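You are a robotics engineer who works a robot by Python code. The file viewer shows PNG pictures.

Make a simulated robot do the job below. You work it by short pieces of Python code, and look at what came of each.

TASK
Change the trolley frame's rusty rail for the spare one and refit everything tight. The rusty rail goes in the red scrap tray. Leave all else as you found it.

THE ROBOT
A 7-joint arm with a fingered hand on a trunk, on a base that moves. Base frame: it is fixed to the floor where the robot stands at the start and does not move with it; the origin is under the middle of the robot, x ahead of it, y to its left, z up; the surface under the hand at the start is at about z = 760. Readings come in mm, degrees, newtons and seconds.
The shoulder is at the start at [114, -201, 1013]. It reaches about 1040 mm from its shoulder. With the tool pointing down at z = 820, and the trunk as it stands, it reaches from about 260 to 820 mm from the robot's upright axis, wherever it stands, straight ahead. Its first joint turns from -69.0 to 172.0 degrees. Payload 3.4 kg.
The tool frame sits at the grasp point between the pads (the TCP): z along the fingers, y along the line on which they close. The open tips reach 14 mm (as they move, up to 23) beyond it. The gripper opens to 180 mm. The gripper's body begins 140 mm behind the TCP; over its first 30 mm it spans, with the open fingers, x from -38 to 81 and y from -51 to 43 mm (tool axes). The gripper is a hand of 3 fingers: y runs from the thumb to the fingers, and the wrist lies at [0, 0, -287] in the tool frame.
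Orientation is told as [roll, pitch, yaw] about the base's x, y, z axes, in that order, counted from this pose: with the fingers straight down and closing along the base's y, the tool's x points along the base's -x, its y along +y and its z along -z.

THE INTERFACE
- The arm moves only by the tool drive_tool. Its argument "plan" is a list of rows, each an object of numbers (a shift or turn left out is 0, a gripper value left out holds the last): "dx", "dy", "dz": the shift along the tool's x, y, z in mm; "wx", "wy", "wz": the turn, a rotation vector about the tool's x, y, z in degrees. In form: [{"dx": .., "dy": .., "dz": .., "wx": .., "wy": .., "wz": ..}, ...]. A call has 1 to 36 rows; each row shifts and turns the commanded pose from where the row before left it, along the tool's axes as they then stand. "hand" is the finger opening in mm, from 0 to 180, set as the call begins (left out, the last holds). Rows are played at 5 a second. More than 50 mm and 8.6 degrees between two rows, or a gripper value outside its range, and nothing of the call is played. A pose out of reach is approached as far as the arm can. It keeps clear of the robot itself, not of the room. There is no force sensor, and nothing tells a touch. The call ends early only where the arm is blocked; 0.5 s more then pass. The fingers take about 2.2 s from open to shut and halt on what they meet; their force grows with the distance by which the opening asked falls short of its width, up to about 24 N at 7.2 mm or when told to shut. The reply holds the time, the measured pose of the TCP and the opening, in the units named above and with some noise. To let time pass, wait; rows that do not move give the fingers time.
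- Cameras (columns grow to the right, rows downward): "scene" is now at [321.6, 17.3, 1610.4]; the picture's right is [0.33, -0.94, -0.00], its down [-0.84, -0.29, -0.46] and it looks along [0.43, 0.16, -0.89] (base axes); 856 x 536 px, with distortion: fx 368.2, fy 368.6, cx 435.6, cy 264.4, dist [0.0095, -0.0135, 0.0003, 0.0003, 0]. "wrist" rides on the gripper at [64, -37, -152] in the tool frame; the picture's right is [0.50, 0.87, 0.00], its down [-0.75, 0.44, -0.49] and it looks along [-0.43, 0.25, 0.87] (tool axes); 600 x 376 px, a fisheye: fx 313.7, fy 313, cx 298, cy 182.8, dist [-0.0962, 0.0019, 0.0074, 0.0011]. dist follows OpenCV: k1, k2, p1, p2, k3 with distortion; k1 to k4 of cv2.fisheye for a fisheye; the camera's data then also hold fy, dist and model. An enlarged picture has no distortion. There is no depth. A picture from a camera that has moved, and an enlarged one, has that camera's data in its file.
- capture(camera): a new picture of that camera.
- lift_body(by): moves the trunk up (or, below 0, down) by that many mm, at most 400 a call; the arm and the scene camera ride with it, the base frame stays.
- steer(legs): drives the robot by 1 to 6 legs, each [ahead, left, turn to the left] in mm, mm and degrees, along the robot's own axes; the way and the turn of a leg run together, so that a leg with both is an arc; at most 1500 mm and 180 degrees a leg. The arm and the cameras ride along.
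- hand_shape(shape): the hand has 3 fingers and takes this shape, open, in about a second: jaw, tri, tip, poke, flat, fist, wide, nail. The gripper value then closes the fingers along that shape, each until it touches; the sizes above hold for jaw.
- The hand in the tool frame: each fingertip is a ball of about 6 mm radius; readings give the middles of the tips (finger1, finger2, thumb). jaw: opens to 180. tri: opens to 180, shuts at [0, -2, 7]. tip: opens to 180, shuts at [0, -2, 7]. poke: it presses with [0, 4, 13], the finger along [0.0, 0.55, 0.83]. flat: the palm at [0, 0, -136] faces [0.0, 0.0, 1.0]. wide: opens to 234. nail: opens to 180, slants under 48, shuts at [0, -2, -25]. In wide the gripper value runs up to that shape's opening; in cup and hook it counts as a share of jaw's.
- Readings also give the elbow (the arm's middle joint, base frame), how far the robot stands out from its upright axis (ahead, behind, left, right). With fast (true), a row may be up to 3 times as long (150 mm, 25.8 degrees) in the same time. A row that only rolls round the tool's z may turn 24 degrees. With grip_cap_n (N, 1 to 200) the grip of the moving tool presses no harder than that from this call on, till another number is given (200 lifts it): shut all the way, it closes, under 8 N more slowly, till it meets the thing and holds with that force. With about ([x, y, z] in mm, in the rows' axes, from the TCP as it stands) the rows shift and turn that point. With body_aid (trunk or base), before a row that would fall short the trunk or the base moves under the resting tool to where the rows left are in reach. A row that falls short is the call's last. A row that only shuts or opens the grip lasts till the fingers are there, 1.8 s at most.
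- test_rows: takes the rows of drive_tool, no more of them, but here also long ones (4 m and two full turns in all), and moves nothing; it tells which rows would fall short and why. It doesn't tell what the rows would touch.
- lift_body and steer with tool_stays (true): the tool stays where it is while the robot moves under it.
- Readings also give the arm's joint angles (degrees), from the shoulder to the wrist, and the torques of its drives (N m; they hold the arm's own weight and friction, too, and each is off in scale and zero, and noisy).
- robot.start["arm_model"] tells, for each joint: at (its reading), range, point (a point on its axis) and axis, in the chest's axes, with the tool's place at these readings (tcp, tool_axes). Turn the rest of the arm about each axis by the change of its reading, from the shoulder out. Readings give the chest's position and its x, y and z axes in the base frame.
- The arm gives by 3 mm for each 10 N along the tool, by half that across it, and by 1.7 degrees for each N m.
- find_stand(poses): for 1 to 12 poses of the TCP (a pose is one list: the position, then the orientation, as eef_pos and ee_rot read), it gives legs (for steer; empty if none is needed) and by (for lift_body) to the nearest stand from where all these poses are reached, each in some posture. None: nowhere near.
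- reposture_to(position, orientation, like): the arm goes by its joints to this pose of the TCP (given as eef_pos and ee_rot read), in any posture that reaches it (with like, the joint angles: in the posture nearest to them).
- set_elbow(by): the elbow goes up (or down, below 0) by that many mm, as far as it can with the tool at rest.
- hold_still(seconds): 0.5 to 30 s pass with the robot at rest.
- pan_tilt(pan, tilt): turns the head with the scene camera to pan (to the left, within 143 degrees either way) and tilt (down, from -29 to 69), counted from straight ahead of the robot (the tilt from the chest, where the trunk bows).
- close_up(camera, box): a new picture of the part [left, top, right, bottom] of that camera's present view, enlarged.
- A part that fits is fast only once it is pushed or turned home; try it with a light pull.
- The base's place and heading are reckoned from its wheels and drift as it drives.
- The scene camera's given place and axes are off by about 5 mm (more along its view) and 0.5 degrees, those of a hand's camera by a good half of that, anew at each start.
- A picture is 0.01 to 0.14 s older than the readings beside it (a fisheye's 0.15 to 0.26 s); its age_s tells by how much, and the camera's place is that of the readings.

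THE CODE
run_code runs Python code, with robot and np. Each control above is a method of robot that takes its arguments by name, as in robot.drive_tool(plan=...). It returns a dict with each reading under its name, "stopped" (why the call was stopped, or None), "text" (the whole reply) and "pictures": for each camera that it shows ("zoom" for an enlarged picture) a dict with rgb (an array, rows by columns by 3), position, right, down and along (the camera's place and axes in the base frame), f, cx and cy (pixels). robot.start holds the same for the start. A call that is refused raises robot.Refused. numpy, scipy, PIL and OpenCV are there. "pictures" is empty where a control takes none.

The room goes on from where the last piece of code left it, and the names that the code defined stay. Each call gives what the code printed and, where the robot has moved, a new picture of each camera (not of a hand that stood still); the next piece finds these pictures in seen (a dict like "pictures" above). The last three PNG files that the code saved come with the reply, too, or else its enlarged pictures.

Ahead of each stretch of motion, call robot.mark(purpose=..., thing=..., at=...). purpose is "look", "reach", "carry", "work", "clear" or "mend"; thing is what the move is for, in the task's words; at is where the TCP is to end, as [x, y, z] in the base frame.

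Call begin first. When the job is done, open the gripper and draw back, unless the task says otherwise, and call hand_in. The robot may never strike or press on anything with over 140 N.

Request:
begin()

```text
The code runs in /workdir/runs/start0.
time: 0.0
eef_pos: [433.2, 2.1, 1168.0]
ee_rot: [0.1, 0.1, 0.0]
gripper_width: 179.7
shape: jaw
fingertips: [[83.1, 47.6, 7.1], [-82.8, 48.1, 6.9], [-0.1, -96.2, 6.9]]
joint angles: [155.6, 20.2, -85.7, 79.4, -47.0, 115.1, 160.9]
joint torques: [17.83, 0.91, 5.11, -4.81, 0.82, -0.12, -0.07]
elbow: [367.5, -304.8, 1286.1]
trunk travel left (down, up): [-125.0, 417.0]
robot x, y, heading: [-2.2, -2.3, -0.0]
stands out: [546.0, 256.0, 239.0, 381.0]
chest position: [99.7, -2.2, 1020.1]
chest axes: [[0.9469, 0.0009, -0.3216], [0.0, 1.0, 0.0027], [0.3216, -0.0026, 0.9469]]
head pan, tilt: [19.2, 62.4]
at 0 s; pictures: scene, wrist
```

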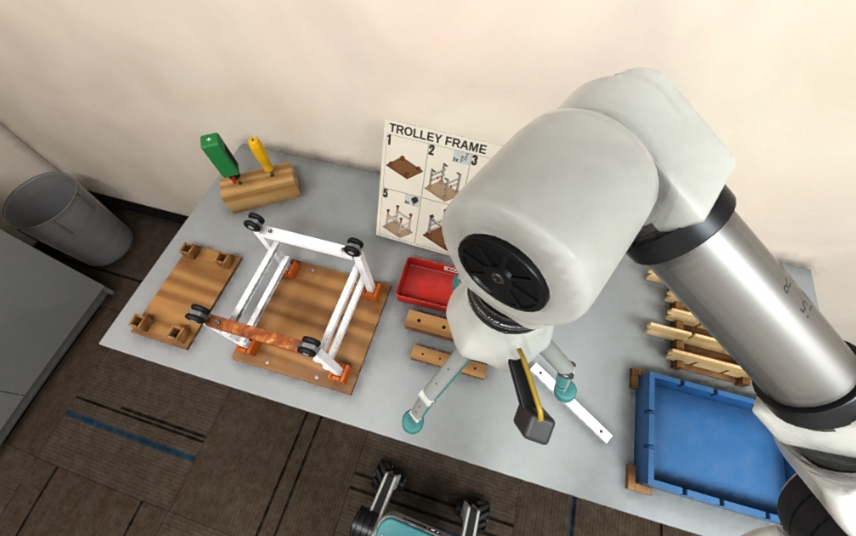

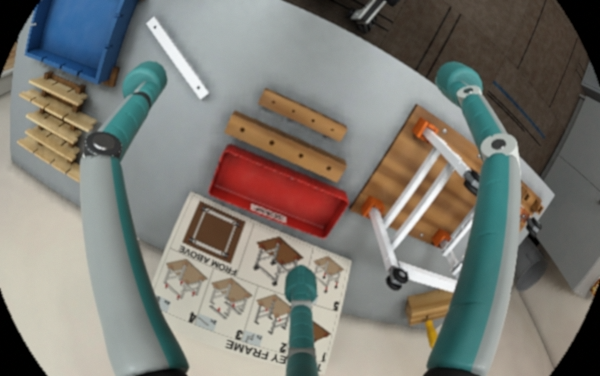

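```python
import numpy as np, cv2
from PIL import Image
print(robot.start.keys())
print(robot.start['arm_model'])
for k,v in robot.start['pictures'].items():
    print(k,{a:b for a,b in v.items() if a!='rgb'})
def save(p,name):
    Image.fromarray(p['rgb'] if isinstance(p,dict) else p).save(name)
r=robot.close_up(camera='scene',box=[170,190,400,400]); z1=r['pictures']['zoom']; save(z1,'z1.png')
print({a:b for a,b in z1.items() if a!='rgb'}, z1['rgb'].shape)
r=robot.close_up(camera='wrist',box=[140,180,370,376]); z2=r['pictures']['zoom']; save(z2['rgb'][::-1,::-1],'z2.png')
r=robot.close_up(camera='scene',box=[370,110,510,260]); z3=r['pictures']['zoom']; save(z3,'z3.png')
```

```text
dict_keys(['stopped', 'text', 'time', 'eef_pos', 'ee_rot', 'gripper_width', 'shape', 'fingertips', 'joint angles', 'joint torques', 'elbow', 'trunk travel left (down, up)', 'robot x, y, heading', 'stands out', 'chest position', 'chest axes', 'head pan, tilt', 'pictures', 'arm_model'])
{'at': [155.61, 20.2, -85.74, 79.4, -47.03, 115.12, 160.93], 'range': [[-66.0, 170.0], [-23.0, 147.0], [-147.0, 147.0], [2.0, 144.0], [-164.0, 164.0], [-115.0, 115.0], [-172.0, 172.0]], 'point': [[15.1, -123.3, -0.2], [15.1, -198.2, 0.0], [59.3, -237.9, 99.0], [165.0, -300.3, 340.9], [192.9, -219.2, 422.1], [168.2, 9.7, 521.0], [186.0, 9.4, 468.9]], 'axis': [[-0.0009, -1.0, 0.0026], [0.9126, -0.0018, -0.4088], [0.3834, -0.3434, 0.8574], [-0.9206, -0.0679, 0.3845], [0.1431, 0.8576, 0.494], [-0.8933, 0.3267, -0.3085], [0.325, -0.0044, -0.9457]], 'slides': [False, False, False, False, False, False, False], 'tcp': [261.5, 8.4, 249.3], 'tool_axes': [[-0.9457, 0.0001, -0.325], [0.0015, 1.0, -0.0041], [0.325, -0.0044, -0.9457]]}
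scene {'position': array([ 321.6,   17.3, 1610.4]), 'right': array([ 0.3293, -0.9442, -0.0041]), 'down': array([-0.8386, -0.2904, -0.4609]), 'along': array([ 0.434 ,  0.1552, -0.8875]), 'f': 368.2, 'cx': 435.6, 'cy': 264.4, 'fy': 368.6, 'dist': array([ 0.0095, -0.0135,  0.0003,  0.0003,  0.    ]), 'model': 'radial', 'age_s': 0.114}
wrist {'position': array([ 371.2,  -33.8, 1319.4]), 'right': array([-4.998e-01,  8.661e-01,  4.000e-04]), 'down': array([0.7539, 0.4349, 0.4925]), 'along': array([ 0.4264,  0.2465, -0.8703]), 'f': 313.7, 'cx': 298.0, 'cy': 182.8, 'fy': 313.0, 'dist': array([-0.0962,  0.0019,  0.0074,  0.0011]), 'model': 'fisheye', 'age_s': 0.227}
{'position': array([ 321.6,   17.3, 1610.4]), 'right': array([ 0.3293, -0.9442, -0.0041]), 'down': array([-0.8386, -0.2904, -0.4609]), 'along': array([ 0.434 ,  0.1552, -0.8875]), 'f': 942.3, 'cx': 813.3, 'cy': 190.2, 'age_s': 0.114} (537, 856, 3)
at 0 s; pictures: z1.png, z2.png, z3.png
```

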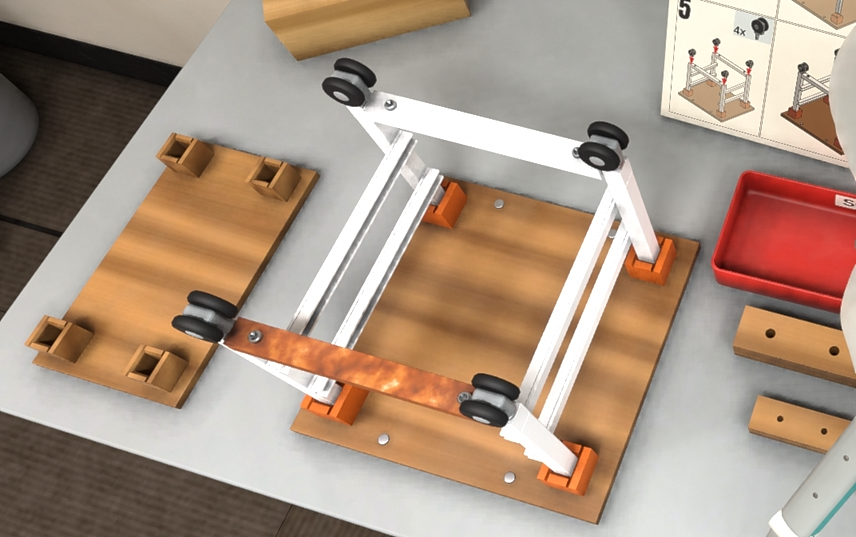

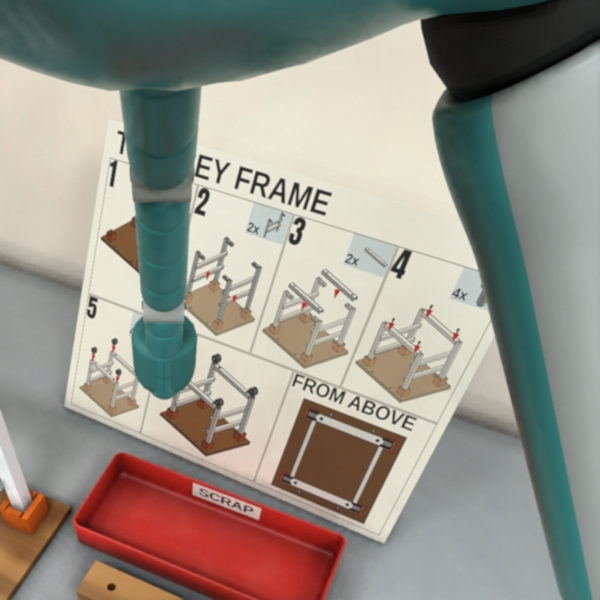

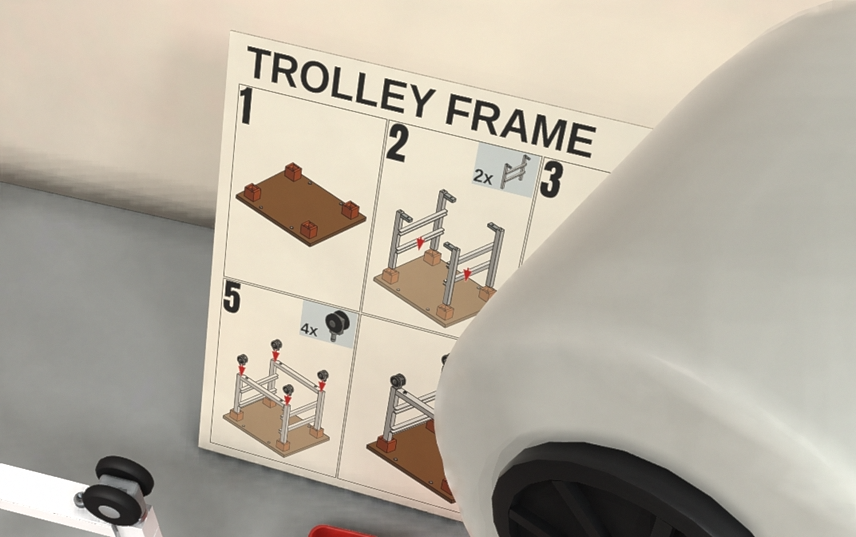

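```python
def cu(cam,box,name,flip=False):
    r=robot.close_up(camera=cam,box=box); z=r['pictures']['zoom']
    save(z['rgb'][::-1,::-1] if flip else z['rgb'],name); return z
a=cu('wrist',[160,260,270,340],'z1.png',True)
a=cu('wrist',[170,185,260,270],'z2.png',True)
a=cu('scene',[185,120,315,220],'z3.png')
```

```text
at 0 s; pictures: z1.png, z2.png, z3.png
```

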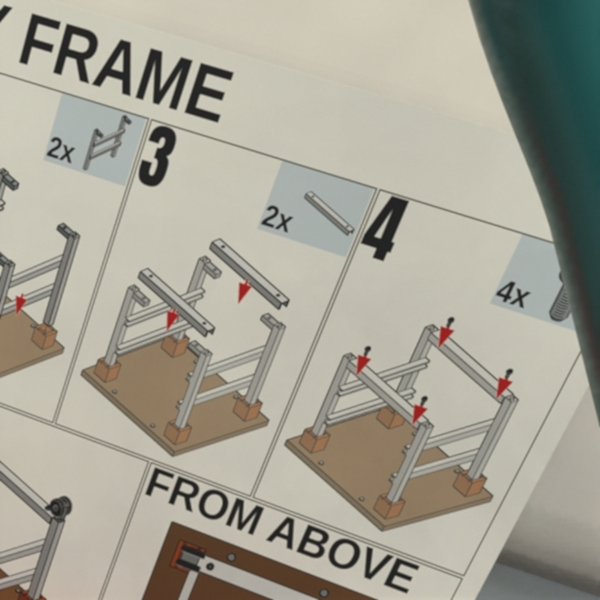

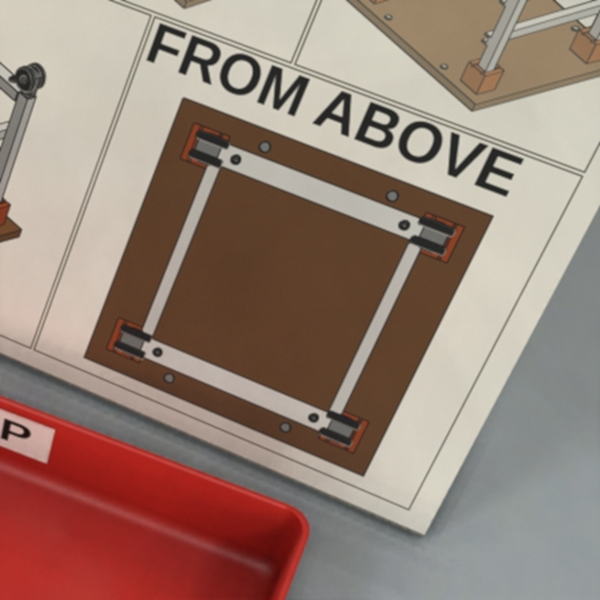

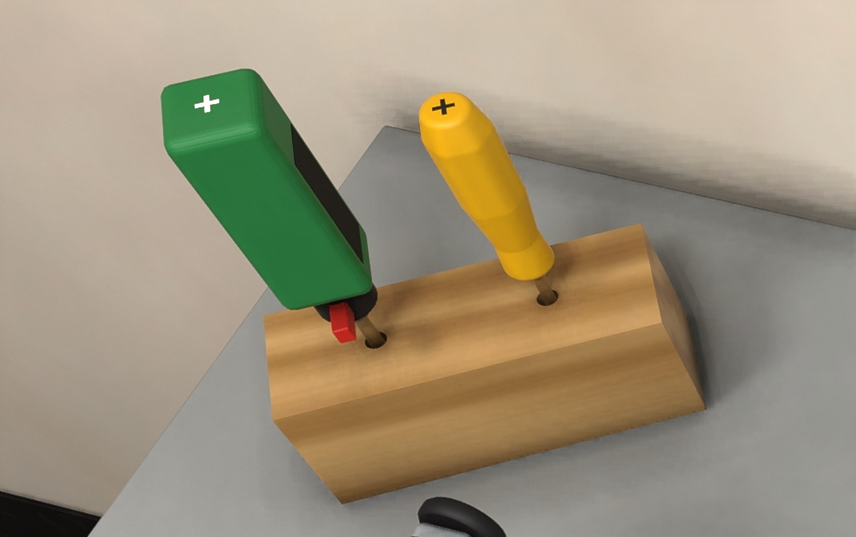

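```python
a=cu('scene',[175,285,265,355],'z1.png')
a=cu('scene',[275,320,365,390],'z2.png')
a=cu('scene',[235,200,385,300],'z3.png')
```

```text
at 0 s; pictures: z1.png, z2.png, z3.png
```

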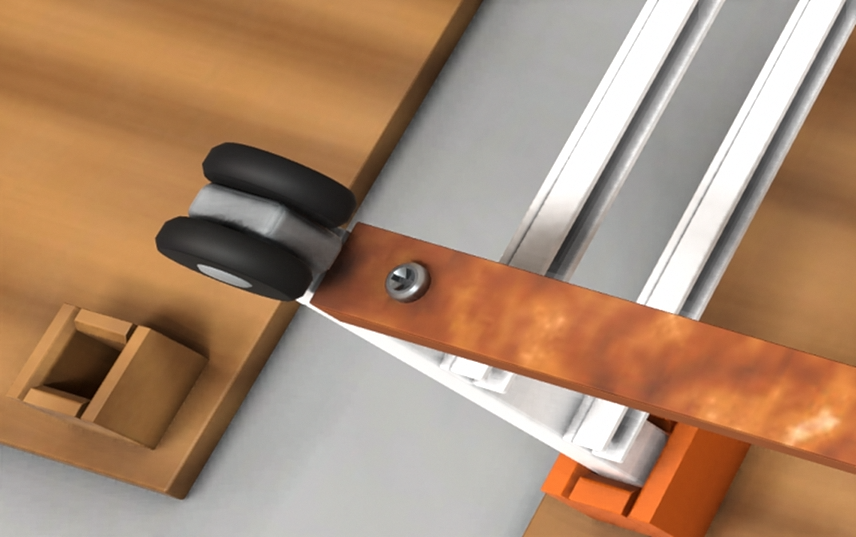

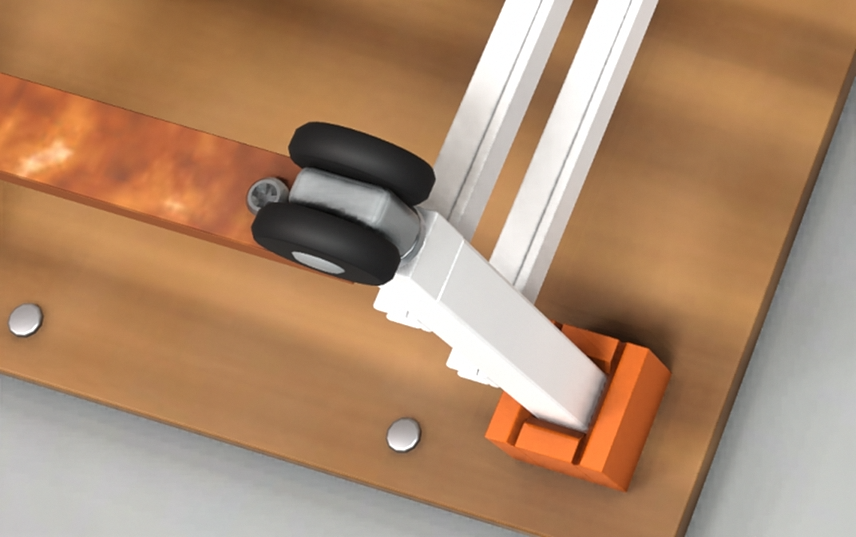

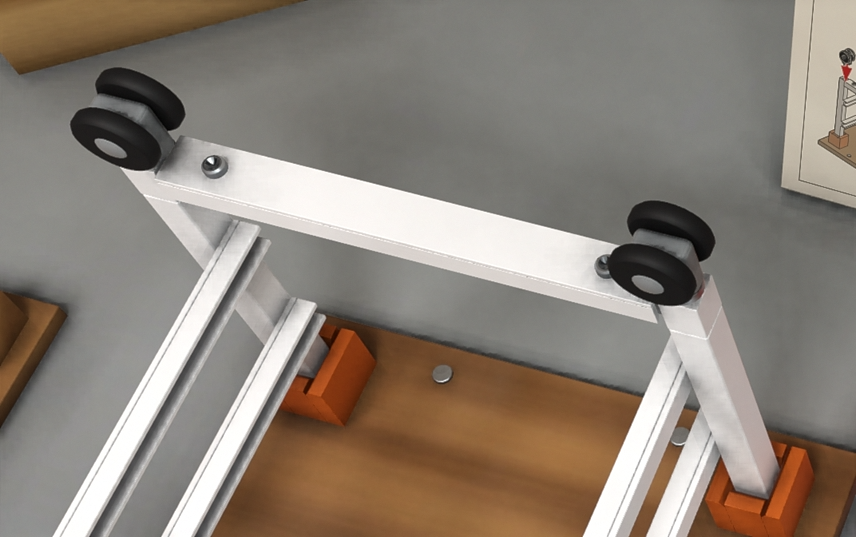

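```python
a=cu('wrist',[210,75,370,195],'z1.png',True)
a=cu('wrist',[130,5,230,110],'z2.png',True)
a=cu('scene',[390,245,630,455],'z3.png')
```

```text
at 0 s; pictures: z1.png, z2.png, z3.png
```

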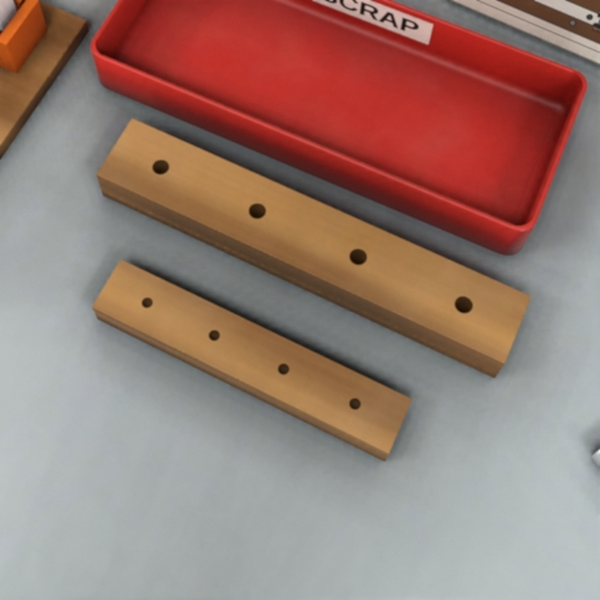

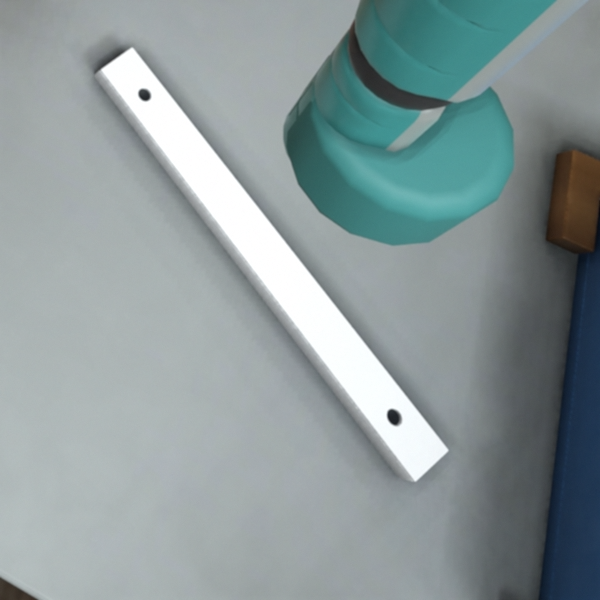

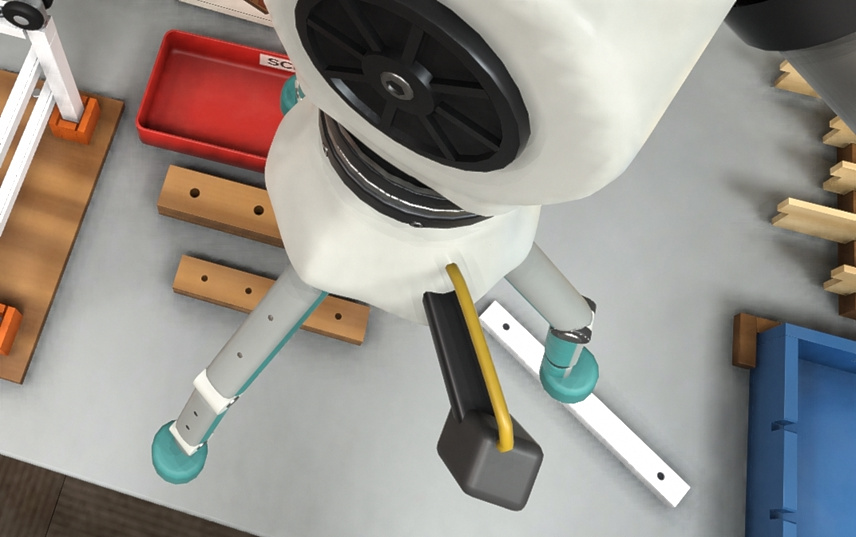

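```python
w1=cu('wrist',[350,100,560,320],'z1.png',False)
w2=cu('wrist',[370,250,430,310],'z2.png',False)
a=cu('scene',[600,240,856,536],'z3.png')
```

```text
at 0 s; pictures: z1.png, z2.png, z3.png
```

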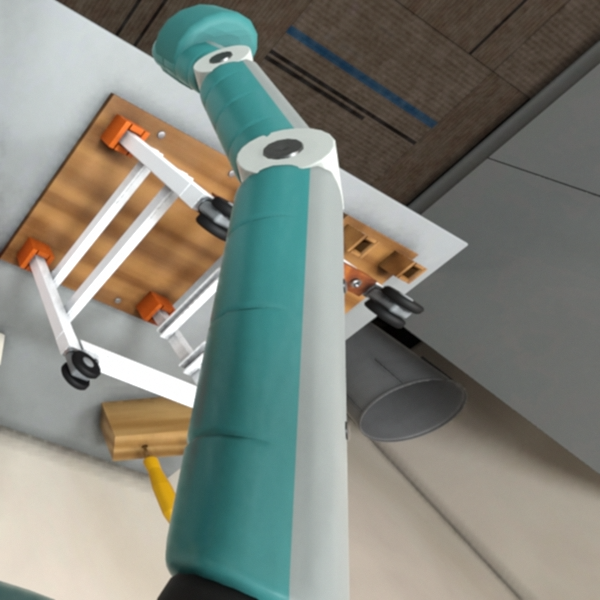

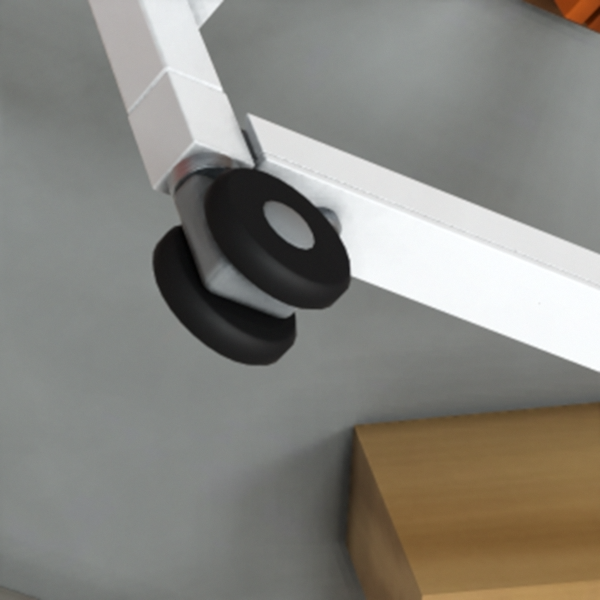

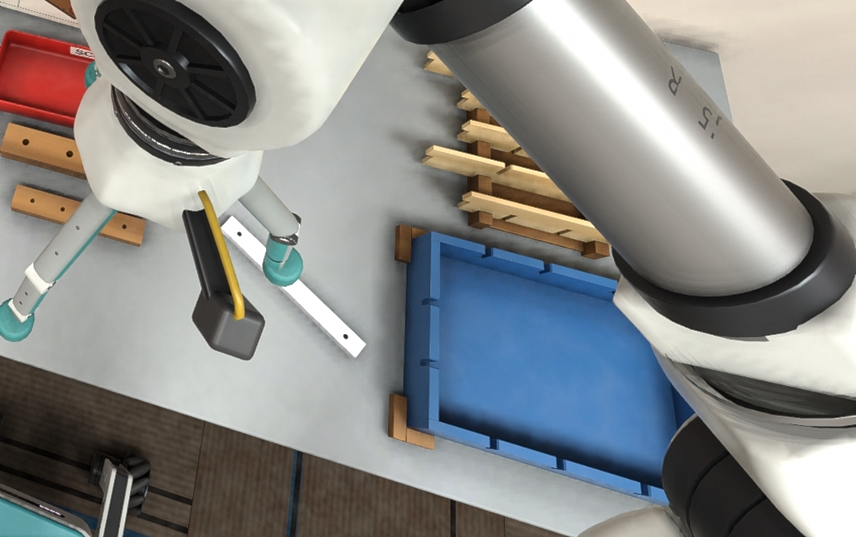

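```python
from scipy.spatial.transform import Rotation as Rot
np.set_printoptions(precision=1,suppress=True)
def ray(p,u,v):
    if p.get('model')=='fisheye':
        K=np.array([[p['f'],0,p['cx']],[0,p['fy'],p['cy']],[0,0,1.]])
        x,y=cv2.fisheye.undistortPoints(np.array([[[u,v]]],float),K,np.array(p['dist'],float))[0,0]
    elif p.get('model')=='radial':
        K=np.array([[p['f'],0,p['cx']],[0,p['fy'],p['cy']],[0,0,1.]])
        x,y=cv2.undistortPoints(np.array([[[u,v]]],float),K,np.array(p['dist'],float))[0,0]
    else:
        x=(u-p['cx'])/p['f']; y=(v-p['cy'])/p['f']
    d=np.array(p['right'])*x+np.array(p['down'])*y+np.array(p['along'])
    return np.array(p['position'],float), d/np.linalg.norm(d)
def onz(p,u,v,z):
    o,d=ray(p,u,v); return o+d*(z-o[2])/d[2]
def proj(p,X):
    X=np.array(X,float)-p['position']
    c=np.array([X@p['right'],X@p['down'],X@p['along']])
    if p.get('model')=='fisheye':
        K=np.array([[p['f'],0,p['cx']],[0,p['fy'],p['cy']],[0,0,1.]])
        return cv2.fisheye.projectPoints(c.reshape(1,1,3),np.zeros(3),np.zeros(3),K,np.array(p['dist'],float))[0][0,0]
    if p.get('model')=='radial':
        K=np.array([[p['f'],0,p['cx']],[0,p['fy'],p['cy']],[0,0,1.]])
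        return cv2.projectPoints(c.reshape(1,1,3),np.zeros(3),np.zeros(3),K,np.array(p['dist'],float))[0][0,0]
    return np.array([p['cx']+p['f']*c[0]/c[2],p['cy']+p['f']*c[1]/c[2]])
def tri(*rs):
    A=np.zeros((3,3));b=np.zeros(3)
    for o,d in rs:
        M=np.eye(3)-np.outer(d,d);A+=M;b+=M@o
    X=np.linalg.solve(A,b)
    return X,[round(float(np.linalg.norm((np.eye(3)-np.outer(d,d))@(X-o))),2) for o,d in rs]
S0=robot.start['pictures']['scene'];W0=robot.start['pictures']['wrist']
sF=robot.close_up(camera='scene',box=[170,190,400,400])['pictures']['zoom']
sH=robot.close_up(camera='scene',box=[390,245,630,455])['pictures']['zoom']
sT=robot.close_up(camera='scene',box=[185,120,315,220])['pictures']['zoom']
sA=robot.close_up(camera='scene',box=[175,285,265,355])['pictures']['zoom']
sB=robot.close_up(camera='scene',box=[275,320,365,390])['pictures']['zoom']
sC=robot.close_up(camera='scene',box=[235,200,385,300])['pictures']['zoom']
wH=robot.close_up(camera='wrist',box=[210,75,370,195])['pictures']['zoom']
wR=robot.close_up(camera='wrist',box=[130,5,230,110])['pictures']['zoom']
fl=lambda u,v:(599-u,599-v)
print('caster strip holes')
for a,b in [((195,193),(161,167)),((258,210),(257,211))]:
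    print(tri(ray(sH,*a),ray(wH,*fl(*b))))
print('screw strip holes')
for a,b in [((204,279),(147,302)),((248,291),(214,335)),((338,316),(355,404))]:
    print(tri(ray(sH,*a),ray(wH,*fl(*b))))
print('rail holes')
for a,b in [((506,327),(145,95)),((660,476),(394,417))]:
    print(tri(ray(sH,*a),ray(wR,*fl(*b))))
print('left screw', tri(ray(sA,403,277),ray(w1,357,283)))
print('far right caster hub', tri(ray(sC,646,285),ray(w2,289,225)))
print('jig corner', tri(ray(sF,598,522),ray(w1,112,94)), tri(ray(sF,699,241),ray(w1,1,256)))
print('table corner', tri(ray(S0,99,344),ray(w1,467,244)))
print('yellow hole', tri(ray(sT,547,297),ray(w1,145,447)))
```

```text
caster strip holes
(array([568.3, 146.7, 803. ]), [0.84, 0.84])
(array([570.3,  88.1, 807.2]), [0.61, 0.61])
screw strip holes
(array([501. , 113. , 798.5]), [2.02, 2.02])
(array([501.9,  73.5, 804.8]), [1.68, 1.68])
(array([500.3,  -3.9, 831. ]), [1.01, 1.01])
rail holes
(array([ 529.6, -126.9,  851.5]), [2.91, 2.91])
(array([ 494.2, -314.5,  694.7]), [3.76, 3.76])
left screw (array([395.5, 468.8, 967.5]), [0.08, 0.08])
far right caster hub (array([593.5, 287.6, 992.5]), [0.14, 0.14])
jig corner (array([374.9, 234.1, 766.4]), [2.3, 2.3]) (array([642.1, 252.5, 768.3]), [1.7, 1.7])
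table corner (array([280.1, 857.2, 748.8]), [1.73, 1.73])
yellow hole (array([811.6, 661.4, 836.2]), [0.38, 0.38])
at 0 s; pictures: 022_zoom.png, 023_zoom.png, 024_zoom.png
```

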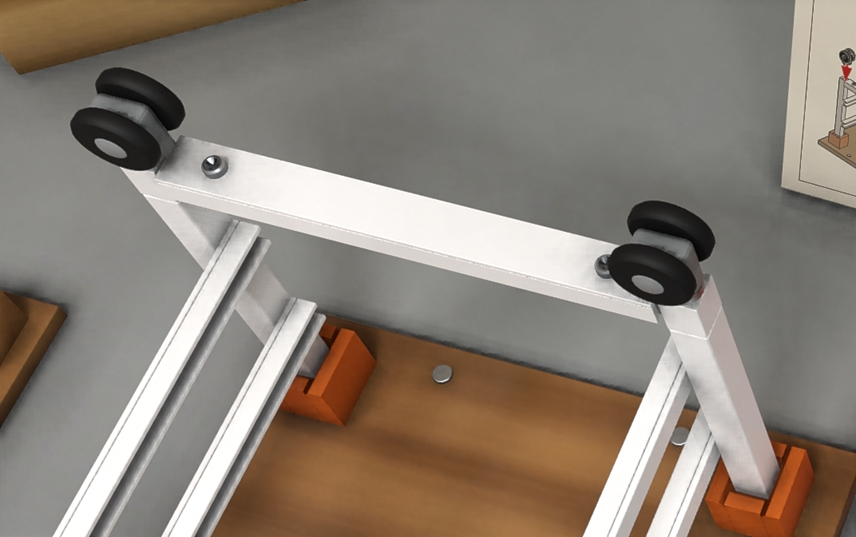

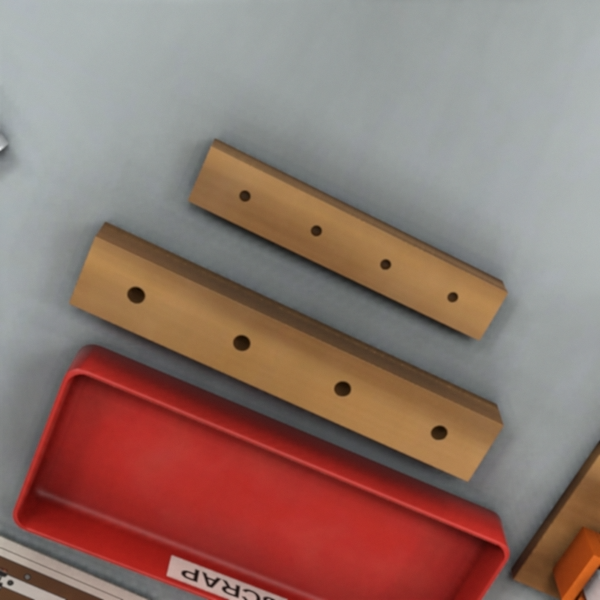

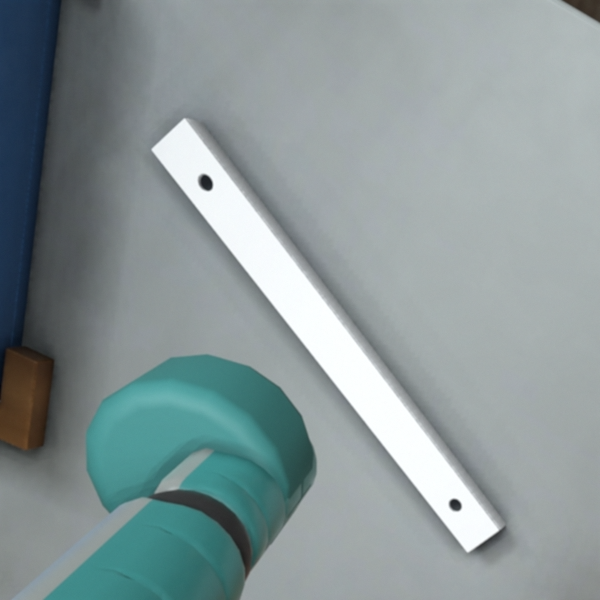

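```python
def onvert(p,u,v,xy):
    o,d=ray(p,u,v)
    t=((np.array(xy)-o[:2])@d[:2])/(d[:2]@d[:2]); X=o+t*d
    return X, np.linalg.norm(X[:2]-xy)
yh=onz(sT,547,297,836); gh=onz(sT,375,340,836)
print('yellow hole',yh,'green hole',gh)
for n,uv in [('ytop',(443,107)),('ybot',(528,262))]: print(n,onvert(sT,*uv,yh[:2]))
for n,uv in [('gtop',(206,103)),('gcollar',(350,298))]: print(n,onvert(sT,*uv,gh[:2]))
gt=onvert(sT,206,103,gh[:2])[0]
print('green top corners',[onz(sT,*uv,gt[2]) for uv in [(162,90),(254,68),(262,127),(166,151)]])
print('block corners',[onz(sT,*uv,836) for uv in [(263,316),(641,225),(661,322),(274,420)]])
print('block bottom',onvert(sT,342,503,onz(sT,274,420,836)[:2]), onvert(sT,706,408,onz(sT,661,322,836)[:2]))
print('screws',onz(sA,403,277,967),onz(sB,266,192,967),onz(sC,213,163,967),onz(sC,603,264,967))
print('rail corners',onz(sA,358,223,963),onz(sA,311,303,963))
print('spare',[onz(sH,*uv,772) for uv in [(506,327),(660,476),(494,300),(479,317),(690,489),(676,505)]])
print('spare w',[onz(wR,*uv,772) for uv in [(455,505),(206,182),(505,528),(468,552),(185,118),(152,149)]])
print('tray',[onz(wH,*uv,795) for uv in [(80,368),(505,545),(15,522)]])
print('strip c',[onz(wH,*uv,790) for uv in [(439,432),(342,389),(241,343),(136,295)]])
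print('strip s',[onz(wH,*uv,780) for uv in [(452,297),(385,264),(316,231),(245,196)]])
print('table edge',[onz(S0,*uv,760) for uv in [(99,344),(400,440),(720,518),(243,143),(810,266)]])
print('base wheel',[onz(S0,*uv,150) for uv in [(390,465),(478,500)]])
```

```text
yellow hole [812.2 661.5 836. ] green hole [759.8 728.5 836. ]
ytop (array([814.5, 659.7, 960.9]), np.float64(2.9753562929823674))
ybot (array([812.7, 661.1, 861.2]), np.float64(0.6673607777750942))
gtop (array([760.5, 728.1, 990.9]), np.float64(0.8776707779346924))
gcollar (array([761.5, 727.5, 865.6]), np.float64(2.04515977145574))
green top corners [array([760.8, 750.7, 990.9]), array([785.1, 720.7, 990.9]), array([756.4, 697. , 990.9]), array([731.3, 727.5, 990.9])]
block corners [array([754.6, 790.7, 836. ]), array([870.2, 640.6, 836. ]), array([816.7, 598.8, 836. ]), array([700.7, 747.4, 836. ])]
block bottom (array([700.1, 747.7, 767. ]), np.float64(0.6279960904724079)) (array([816.7, 598.8, 766.9]), np.float64(0.05369097254714815))
screws [395.4 469.2 967. ] [405.5 305.5 967. ] [598.9 480.1 967. ] [607.5 317.9 967. ]
rail corners [404.  490.3 963. ] [383.2 488.9 963. ]
spare [array([ 551.7, -145.3,  772. ]), array([ 476.2, -287.1,  772. ]), array([ 571.1, -130.6,  772. ]), array([ 552.4, -121.3,  772. ]), array([ 474.5, -311.1,  772. ]), array([ 459., -302.,  772.])]
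spare w [array([ 556.5, -138.6,  772. ]), array([ 482. , -278.9,  772. ]), array([ 554.6, -113.2,  772. ]), array([ 575. , -124.9,  772. ]), array([ 463.5, -292.3,  772. ]), array([ 481.5, -301.8,  772. ])]
tray [array([634.7, -34.6, 795. ]), array([614.4, 222.3, 795. ]), array([741.1, -28.5, 795. ])]
strip c [array([573.9, 151.4, 790. ]), array([578.1,  92.3, 790. ]), array([581.8,  33. , 790. ]), array([585.3, -25.9, 790. ])]
strip s [array([507.7, 117.9, 780. ]), array([510. ,  78.3, 780. ]), array([512.8,  39. , 780. ]), array([515. ,  -0.5, 780. ])]
table edge [array([279. , 845.8, 760. ]), array([324.2, 100.6, 760. ]), array([ 399. , -529.7,  760. ]), array([945.1, 879.9, 760. ]), array([1051.3, -753.4,  760. ])]
base wheel [array([241.8, 164.1, 150. ]), array([ 243.8, -153.7,  150. ])]
at 0 s; pictures: none, as the robot has not moved
```

```python
a=cu('scene',[195,128,265,192],'z1.png')
a=cu('scene',[395,400,435,440],'z2.png')
a=cu('wrist',[270,255,335,320],'z3.png')
for P in ([[395,490,990,0,0,0],[405,285,990,0,0,0],[575,150,810,0,0,0],[515,-210,770,0,0,0],[812,661,1020,0,0,0],[760,728,1050,0,0,0],[400,470,1150,0,0,0]],
          [[395,490,990,0,0,0],[405,285,990,0,0,0],[575,150,810,0,0,0],[812,661,1020,0,0,0],[760,728,1050,0,0,0],[400,470,1150,0,0,0]],
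          [[395,490,990,0,0,0],[405,285,990,0,0,0],[575,150,810,0,0,0],[515,-210,770,0,0,0],[400,470,1150,0,0,0]]):
    r=robot.find_stand(poses=P); print(r['text'])
```

```text
legs: [[150.0, 525.0, 0.0]]
by: 100.0
legs: [[150.0, 825.0, 0.0]]
by: 0.0
legs: [[75.0, 225.0, 0.0]]
by: 100.0
at 0 s; pictures: scene, wrist, z1.png, z2.png, z3.png
```

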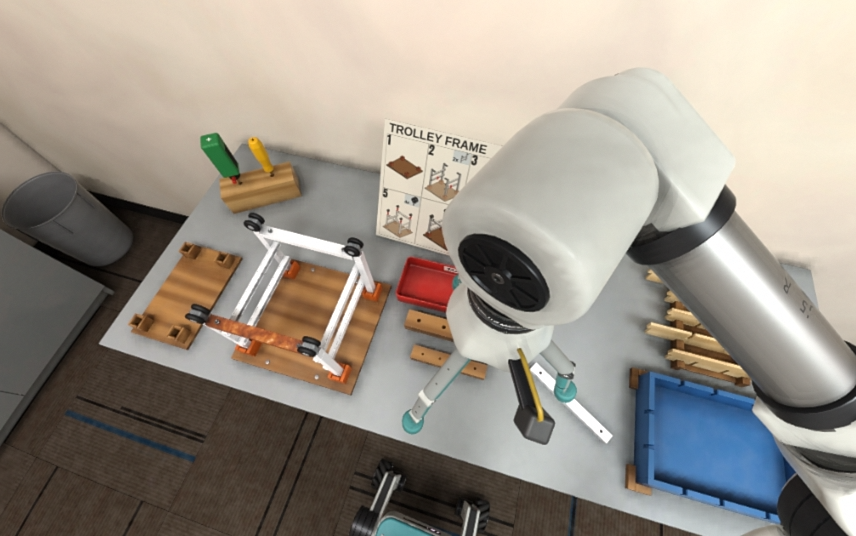

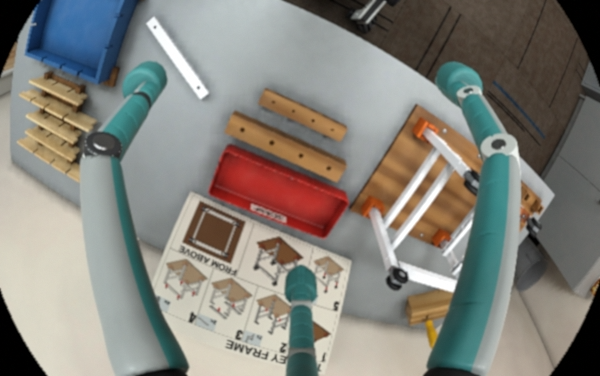

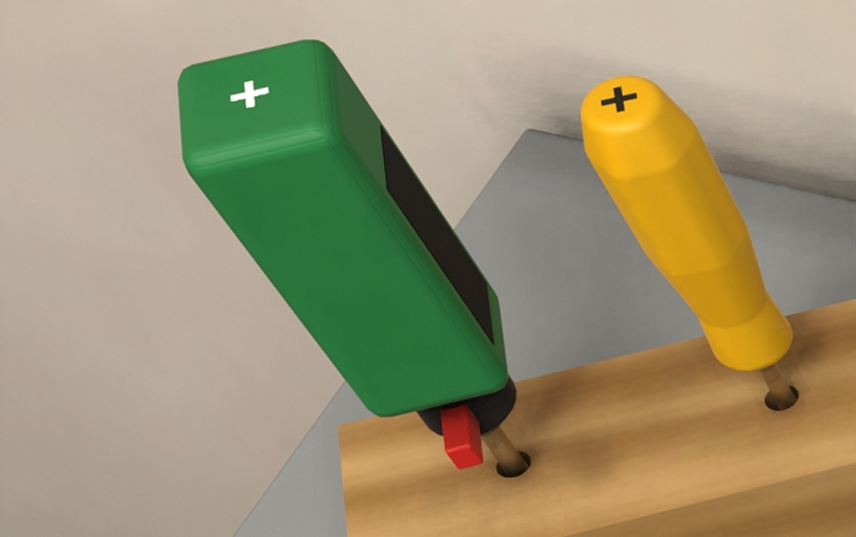

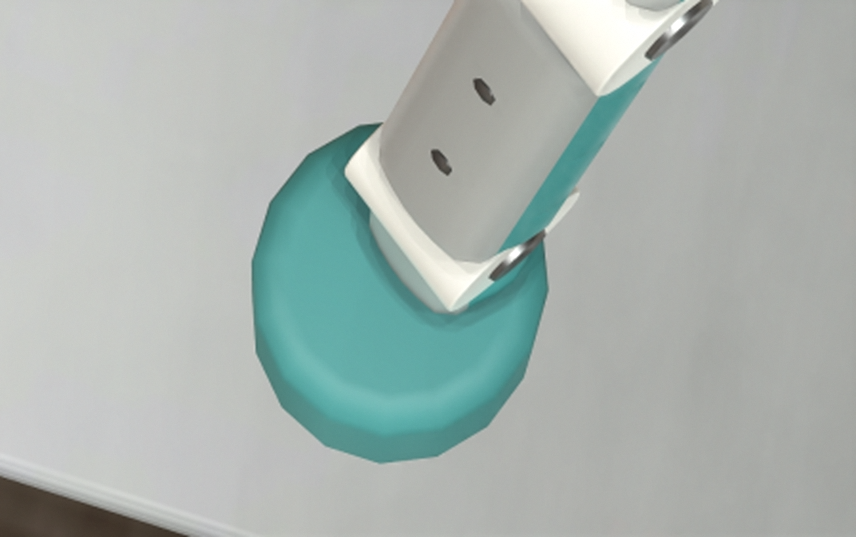

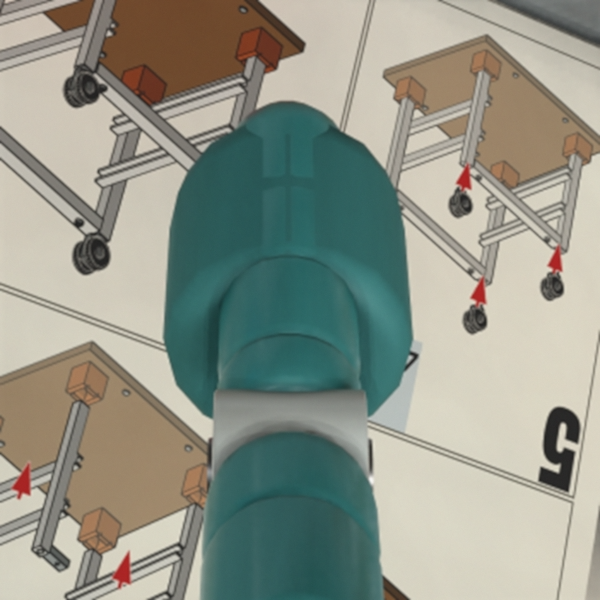

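```python
a=cu('scene',[330,430,520,536],'z1.png')
for P in ([[812,661,1020,0,0,0]],[[760,728,1060,0,0,0]],[[900,-200,1020,0,0,0]],[[850,-200,1020,0,0,0]],[[800,-200,1020,0,0,0]],[[800,-200,1200,0,0,0]],[[750,-200,1200,0,0,0]],[[700,-200,1300,0,0,0]],[[650,-200,1400,0,0,0]],[[600,-200,1500,0,0,0]]):
    r=robot.find_stand(poses=P); print(P,r['text'].replace('\n',' '))
R0=np.diag([-1.,1,-1])
def rotof(e): return Rot.from_euler('xyz',e,degrees=True).as_matrix()@R0
def toward(T):
    d=rotof(robot.start['ee_rot']).T@(np.array(T)-robot.start['eef_pos'])
    return [dict(dx=d[0],dy=d[1],dz=d[2])]
for T in ([850,-200,1020],[800,-200,1200],[750,-200,1300],[700,-200,1400]):
    print(T,robot.test_rows(plan=toward(T))['text'])
```

```text
[[812, 661, 1020, 0, 0, 0]] legs: [[150.0, 525.0, 0.0], [0.0, 0.0, 30.0]] by: 0.0
[[760, 728, 1060, 0, 0, 0]] legs: [[150.0, 675.0, 0.0], [0.0, 0.0, 15.0]] by: 0.0
[[900, -200, 1020, 0, 0, 0]] legs: [[225.0, 0.0, 0.0], [0.0, 0.0, 15.0]] by: 0.0
[[850, -200, 1020, 0, 0, 0]] legs: [[225.0, 0.0, 0.0]] by: 0.0
[[800, -200, 1020, 0, 0, 0]] legs: [[150.0, 0.0, 0.0]] by: 0.0
[[800, -200, 1200, 0, 0, 0]] legs: [[225.0, 0.0, 0.0]] by: 200.0
[[750, -200, 1200, 0, 0, 0]] legs: [[225.0, 0.0, 0.0]] by: 100.0
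[[700, -200, 1300, 0, 0, 0]] legs: [[150.0, 0.0, 0.0]] by: 300.0
[[650, -200, 1400, 0, 0, 0]] legs: [[150.0, 0.0, 0.0]] by: 300.0
[[600, -200, 1500, 0, 0, 0]] legs: [[150.0, 0.0, 0.0]] by: 400.0
[850, -200, 1020] would fall short: row 1 (row 1: joint 4, 6 at its end (1 is at the shoulder); short by 71.0 mm and 0.0 degrees; no clear posture reaches the last pose from here; it does with the base 100.0 mm ahead and 0.0 to the left; it does with the tool turned by [21.0, -21.0, 0.0] degrees about the base axes; with body_aid the robot looks for a place from which the rows are in reach)
fingertips at the last pose, as now bent (base frame): [[766.0, -151.0, 1015.0], [932.0, -151.0, 1015.0], [849.0, -295.0, 1015.0]]
[800, -200, 1200] would fall short: row 1 (row 1: joint 3, 6 at its end (1 is at the shoulder); short by 149.0 mm and 0.0 degrees; no clear posture reaches the last pose from here; it does with the base 100.0 mm ahead and 0.0 to the left and the trunk moved by 300.0; it does with the tool turned by [0.0, -30.0, 0.0] degrees about the base axes; with body_aid the robot looks for a place from which the rows are in reach)
fingertips at the last pose, as now bent (base frame): [[715.0, -151.0, 1195.0], [881.0, -151.0, 1195.0], [798.0, -295.0, 1195.0]]
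[750, -200, 1300] would fall short: row 1 (row 1: joint 1, 6 at its end (1 is at the shoulder); short by 225.0 mm and 0.0 degrees; the last pose is in reach with the trunk moved by 400.0 mm; with body_aid the robot looks for a place from which the rows are in reach)
fingertips at the last pose, as now bent (base frame): [[665.0, -151.0, 1295.0], [831.0, -151.0, 1295.0], [748.0, -295.0, 1295.0]]
[700, -200, 1400] would fall short: row 1 (row 1: joint 1, 6 at its end (1 is at the shoulder); short by 312.0 mm and 0.0 degrees; the last pose is in reach with the trunk moved by 350.0 mm; with body_aid the robot looks for a place from which the rows are in reach)
fingertips at the last pose, as now bent (base frame): [[615.0, -151.0, 1395.0], [781.0, -151.0, 1395.0], [698.0, -295.0, 1395.0]]
at 0 s; pictures: scene, wrist, z1.png
```

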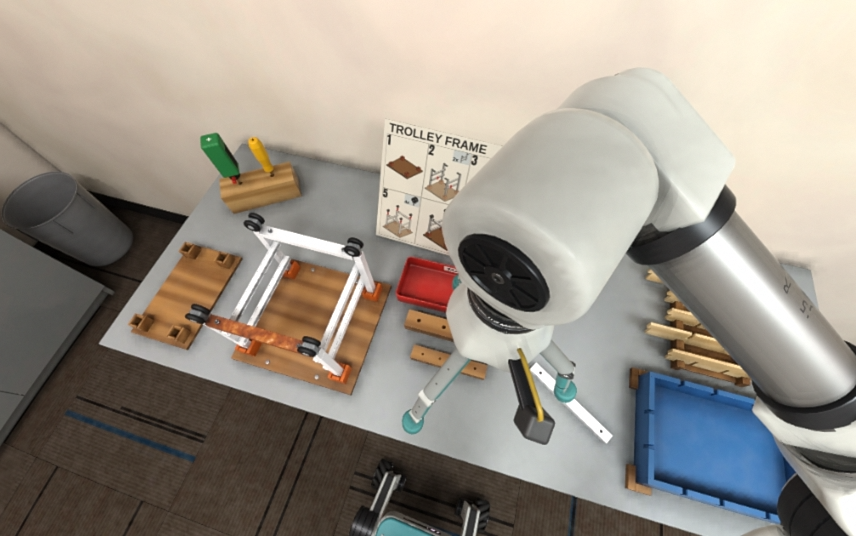

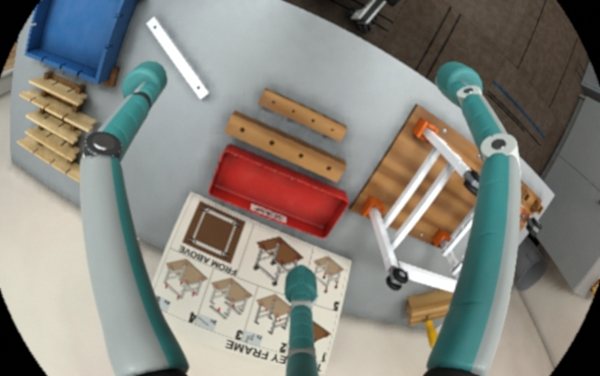

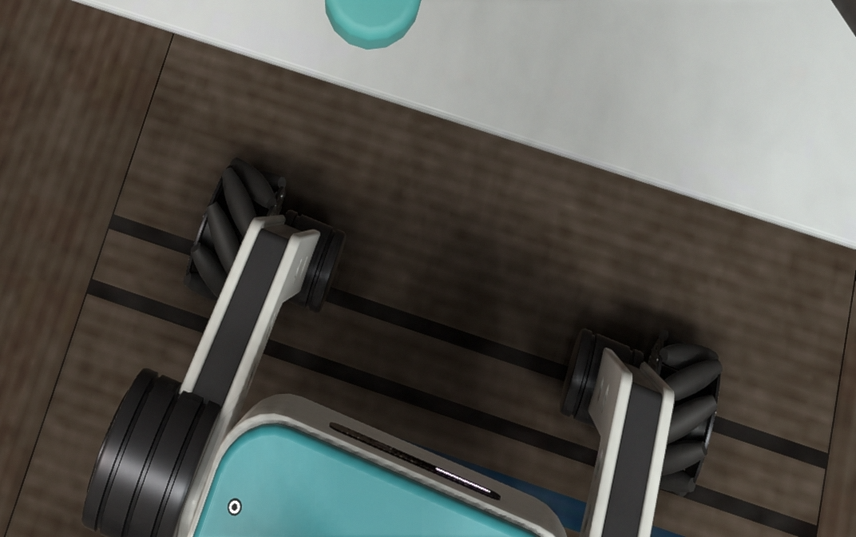

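```python
from scipy.optimize import least_squares
AM=robot.start['arm_model']; Q0=np.array(AM['at']); QR=np.array(AM['range'])
AP=np.array(AM['point']); AA=np.array(AM['axis']); AA/=np.linalg.norm(AA,axis=1)[:,None]
def fk_chest(q):
    R=np.eye(3);t=np.zeros(3); pts=[]
    for i in range(7):
        pts.append(R@AP[i]+t)
        Ri=Rot.from_rotvec(AA[i]*np.radians(q[i]-Q0[i])).as_matrix()
        t=R@(AP[i]-Ri@AP[i])+t; R=R@Ri
    return R@np.array(AM['tcp'])+t, R@np.array(AM['tool_axes']).T, pts
def fk(q,cp,cR):
    p,R,pts=fk_chest(q); return cp+cR@p, cR@R, [cp+cR@x for x in pts]
cp0=np.array(robot.start['chest position']); cR0=np.array(robot.start['chest axes']).T
print(fk(Q0,cp0,cR0))
def ik(p,R,cp,cR,q0,free_yaw=False,w=0.02):
    mid=QR.mean(1);half=(QR[:,1]-QR[:,0])/2
    def res(q):
        pp,RR,_=fk(q,cp,cR)
        e=(np.cross(RR[:,2],R[:,2])*57.3 if free_yaw else Rot.from_matrix(RR@R.T).as_rotvec()*57.3)
        return np.r_[pp-p,e*3,(RR[:,2]-R[:,2])*10,w*20*((q-mid)/half)**5]
    s=least_squares(res,np.clip(q0,QR[:,0]+.1,QR[:,1]-.1),bounds=(QR[:,0],QR[:,1]))
    return s.x,np.linalg.norm(res(s.x)[:6])
Ry=lambda a:Rot.from_euler('y',a,degrees=True).as_matrix()
Rz=lambda a:Rot.from_euler('z',a,degrees=True).as_matrix()
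tg={'castL':[394,497,995],'castR':[407,277,995],'drvL':[395,469,1170],'drvR':[405,305,1170],'hold':[575,150,810],'spare':[515,-210,770],'yel':[812,661,1020],'grn':[760,728,1050]}
for bx,by,h,pit in [(100,540,250,18.8),(100,540,250,8),(100,540,350,8),(100,540,150,12)]:
    print(bx,by,h,pit)
    for k,p in tg.items():
        q,e=ik(np.array(p,float),R0,np.array([100+bx,by,1020+h]),Ry(pit),np.array([100,30,-70,80,-40,90,0.]),True)
        print('  ',k,q,round(e,1))
```

```text
(array([ 427.5,    5.8, 1172.1]), array([[-1.,  0.,  0.],
       [ 0.,  1., -0.],
       [-0., -0., -1.]]), [array([ 113.9, -125.5, 1014.7]), array([ 114. , -200.4, 1014.7]), array([ 187.7, -240.3, 1094.1]), array([ 365.6, -303.2, 1289. ]), array([ 418.1, -222.3, 1357.2]), array([ 426.5,    6.3, 1459.4]), array([ 426.6,    6.1, 1404.3])])
100 540 250 18.8
   castL [122.   28.5 -98.1 142.2 -84.   79.6  16.8] 0.0
   castR [ 30.5  68.5  -0.1 144.  -89.2 115.   21.4] 11.6
   drvL [138.7  39.1 -81.9 135.4 -54.3  91.4   3.4] 0.0
   drvR [142.6  75.3 -86.5 138.5 -55.9 106.4  -5.8] 0.0
   hold [  74.9   80.9  -78.5  106.6 -101.5   70.7   36.1] 0.0
   spare [ 42.4  86.5 -59.7  54.  -69.7  59.8  34.8] 0.0
   yel [ 117.4   -0.6 -102.1   47.6  -75.1   87.    51.4] 0.0
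   grn [ 121.    -6.4 -101.8   50.2  -72.    87.9   55.2] 0.0
100 540 250 8
   castL [112.1  28.1 -99.5 142.3 -84.3  78.3  16.8] 0.0
   castR [ 18.8  68.2   0.2 144.  -89.7 115.   21.1] 12.1
   drvL [132.3  39.9 -86.8 135.9 -53.4  88.3   2.9] 0.0
   drvR [139.   75.8 -94.7 138.9 -55.9 104.7  -4.9] 0.0
   hold [  63.7   80.8  -78.4  106.6 -101.7   70.5   36. ] 0.0
   spare [ 31.5  86.3 -59.8  53.8 -69.6  59.6  34.7] 0.0
   yel [ 106.5   -0.6 -102.3   47.9  -75.1   86.7   51.4] 0.0
   grn [ 110.2   -6.4 -102.2   50.5  -71.8   87.5   55.1] 0.0
100 540 350 8
   castL [  98.6   26.1 -108.2  140.2 -103.4   78.    20. ] 0.0
   castR [ 133.9   84.1 -147.   144.  -103.7   75.2   22.9] 4.9
   drvL [119.5  37.2 -91.5 142.9 -70.2  83.2  14.4] 0.0
   drvR [ 61.6  68.8 -30.2 144.  -73.4 115.   29.4] 9.3
   hold [  54.4   73.9  -79.5   97.4 -106.9   60.8   32.3] 0.0
   spare [ 32.2  73.8 -64.1  38.9 -67.4  54.8  37.4] 0.0
   yel [ 95.8  -0.7 -98.1  46.9 -85.8  82.7  50.7] 0.0
   grn [ 99.   -6.  -98.5  51.  -83.5  84.   54.3] 0.0
100 540 150 12
   castL [126.   31.7 -88.9 139.  -65.9  83.5  10. ] 0.0
   castR [125.6  86.  -89.1 143.8 -68.6 102.8  15.7] 0.0
   drvL [144.6  39.7 -82.3 124.5 -42.5  97.8 -40.1] 0.0
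   drvR [150.6  68.8 -89.8 126.9 -45.6 113.4 -51.4] 0.0
   hold [ 84.1  85.1 -82.1 111.7 -94.9  81.5  38.1] 0.0
   spare [  2.5 102.3 -35.6  63.2 -54.   58.6  33. ] 0.0
   yel [ 120.4   -2.6 -106.5   43.2  -64.7   92.1   54.4] 0.0
   grn [ 124.3   -8.6 -105.9   44.4  -60.8   93.1   58.1] 0.0
at 0 s; pictures: none, as the robot has not moved
```

```python
robot.mark(purpose='reach',thing='caster on the rusty rail',at=[433,2,1168])
r=robot.lift_body(by=200,tool_stays=True); print(r['text'])
```

```text
time: 3.4
eef_pos: [433.0, 2.9, 1166.3]
ee_rot: [0.1, 0.2, 0.0]
gripper_width: 179.7
shape: jaw
fingertips: [[83.1, 47.6, 7.1], [-82.8, 48.1, 6.9], [-0.1, -96.2, 6.9]]
joint angles: [127.4, 25.5, -98.6, 95.4, -58.8, 94.0, 158.7]
joint torques: [20.9, 0.64, 6.98, -3.56, 0.84, -0.18, -0.13]
elbow: [337.7, -337.6, 1415.0]
trunk travel left (down, up): [-325.0, 217.0]
robot x, y, heading: [-2.2, -2.3, -0.0]
stands out: [543.0, 256.0, 239.0, 414.0]
chest position: [19.0, -3.1, 1215.9]
chest axes: [[0.9984, 0.0002, -0.0567], [0.0, 1.0, 0.0029], [0.0567, -0.0029, 0.9984]]
head pan, tilt: [19.2, 62.4]
at 3 s; pictures: scene, wrist
```

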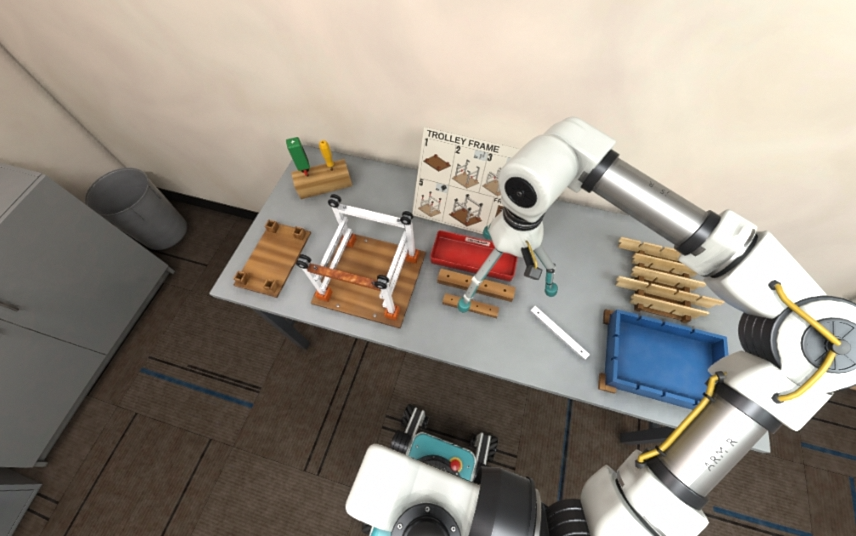

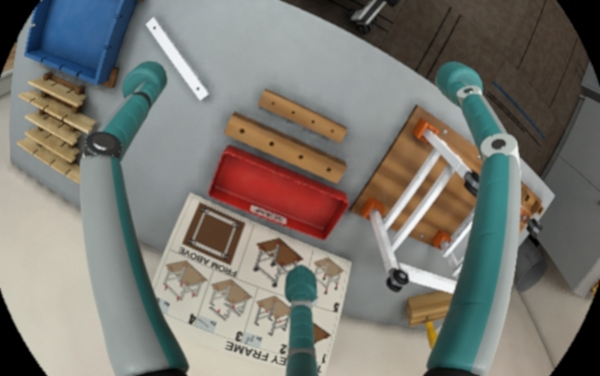

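```python
S1=seen['scene']; print(S1['position'],S1['along'])
print('leg foot',onz(S1,309,343,0),onz(S1,304,349,0),'right leg',onz(S1,622,434,0),onz(S1,622,442,0))
print('cabinet',onz(S1,152,279,0),onz(S1,45,465,0))
s1F=cu('scene',[270,180,450,335],'z1.png')
s1H=cu('scene',[420,215,610,370],'z2.png')
s1B=cu('scene',[230,290,540,536],'z3.png')
```

```text
[  84.8   16.4 1830.6] [ 0.4  0.2 -0.9]
leg foot [353.1 793.8   0. ] [317.7 802.8   0. ] right leg [ 446.5 -740.1    0. ] [ 413.3 -743.7    0. ]
cabinet [ 387.4 1783.9    0. ] [-529.5 1645.2   -0. ]
at 3 s; pictures: z1.png, z2.png, z3.png
```

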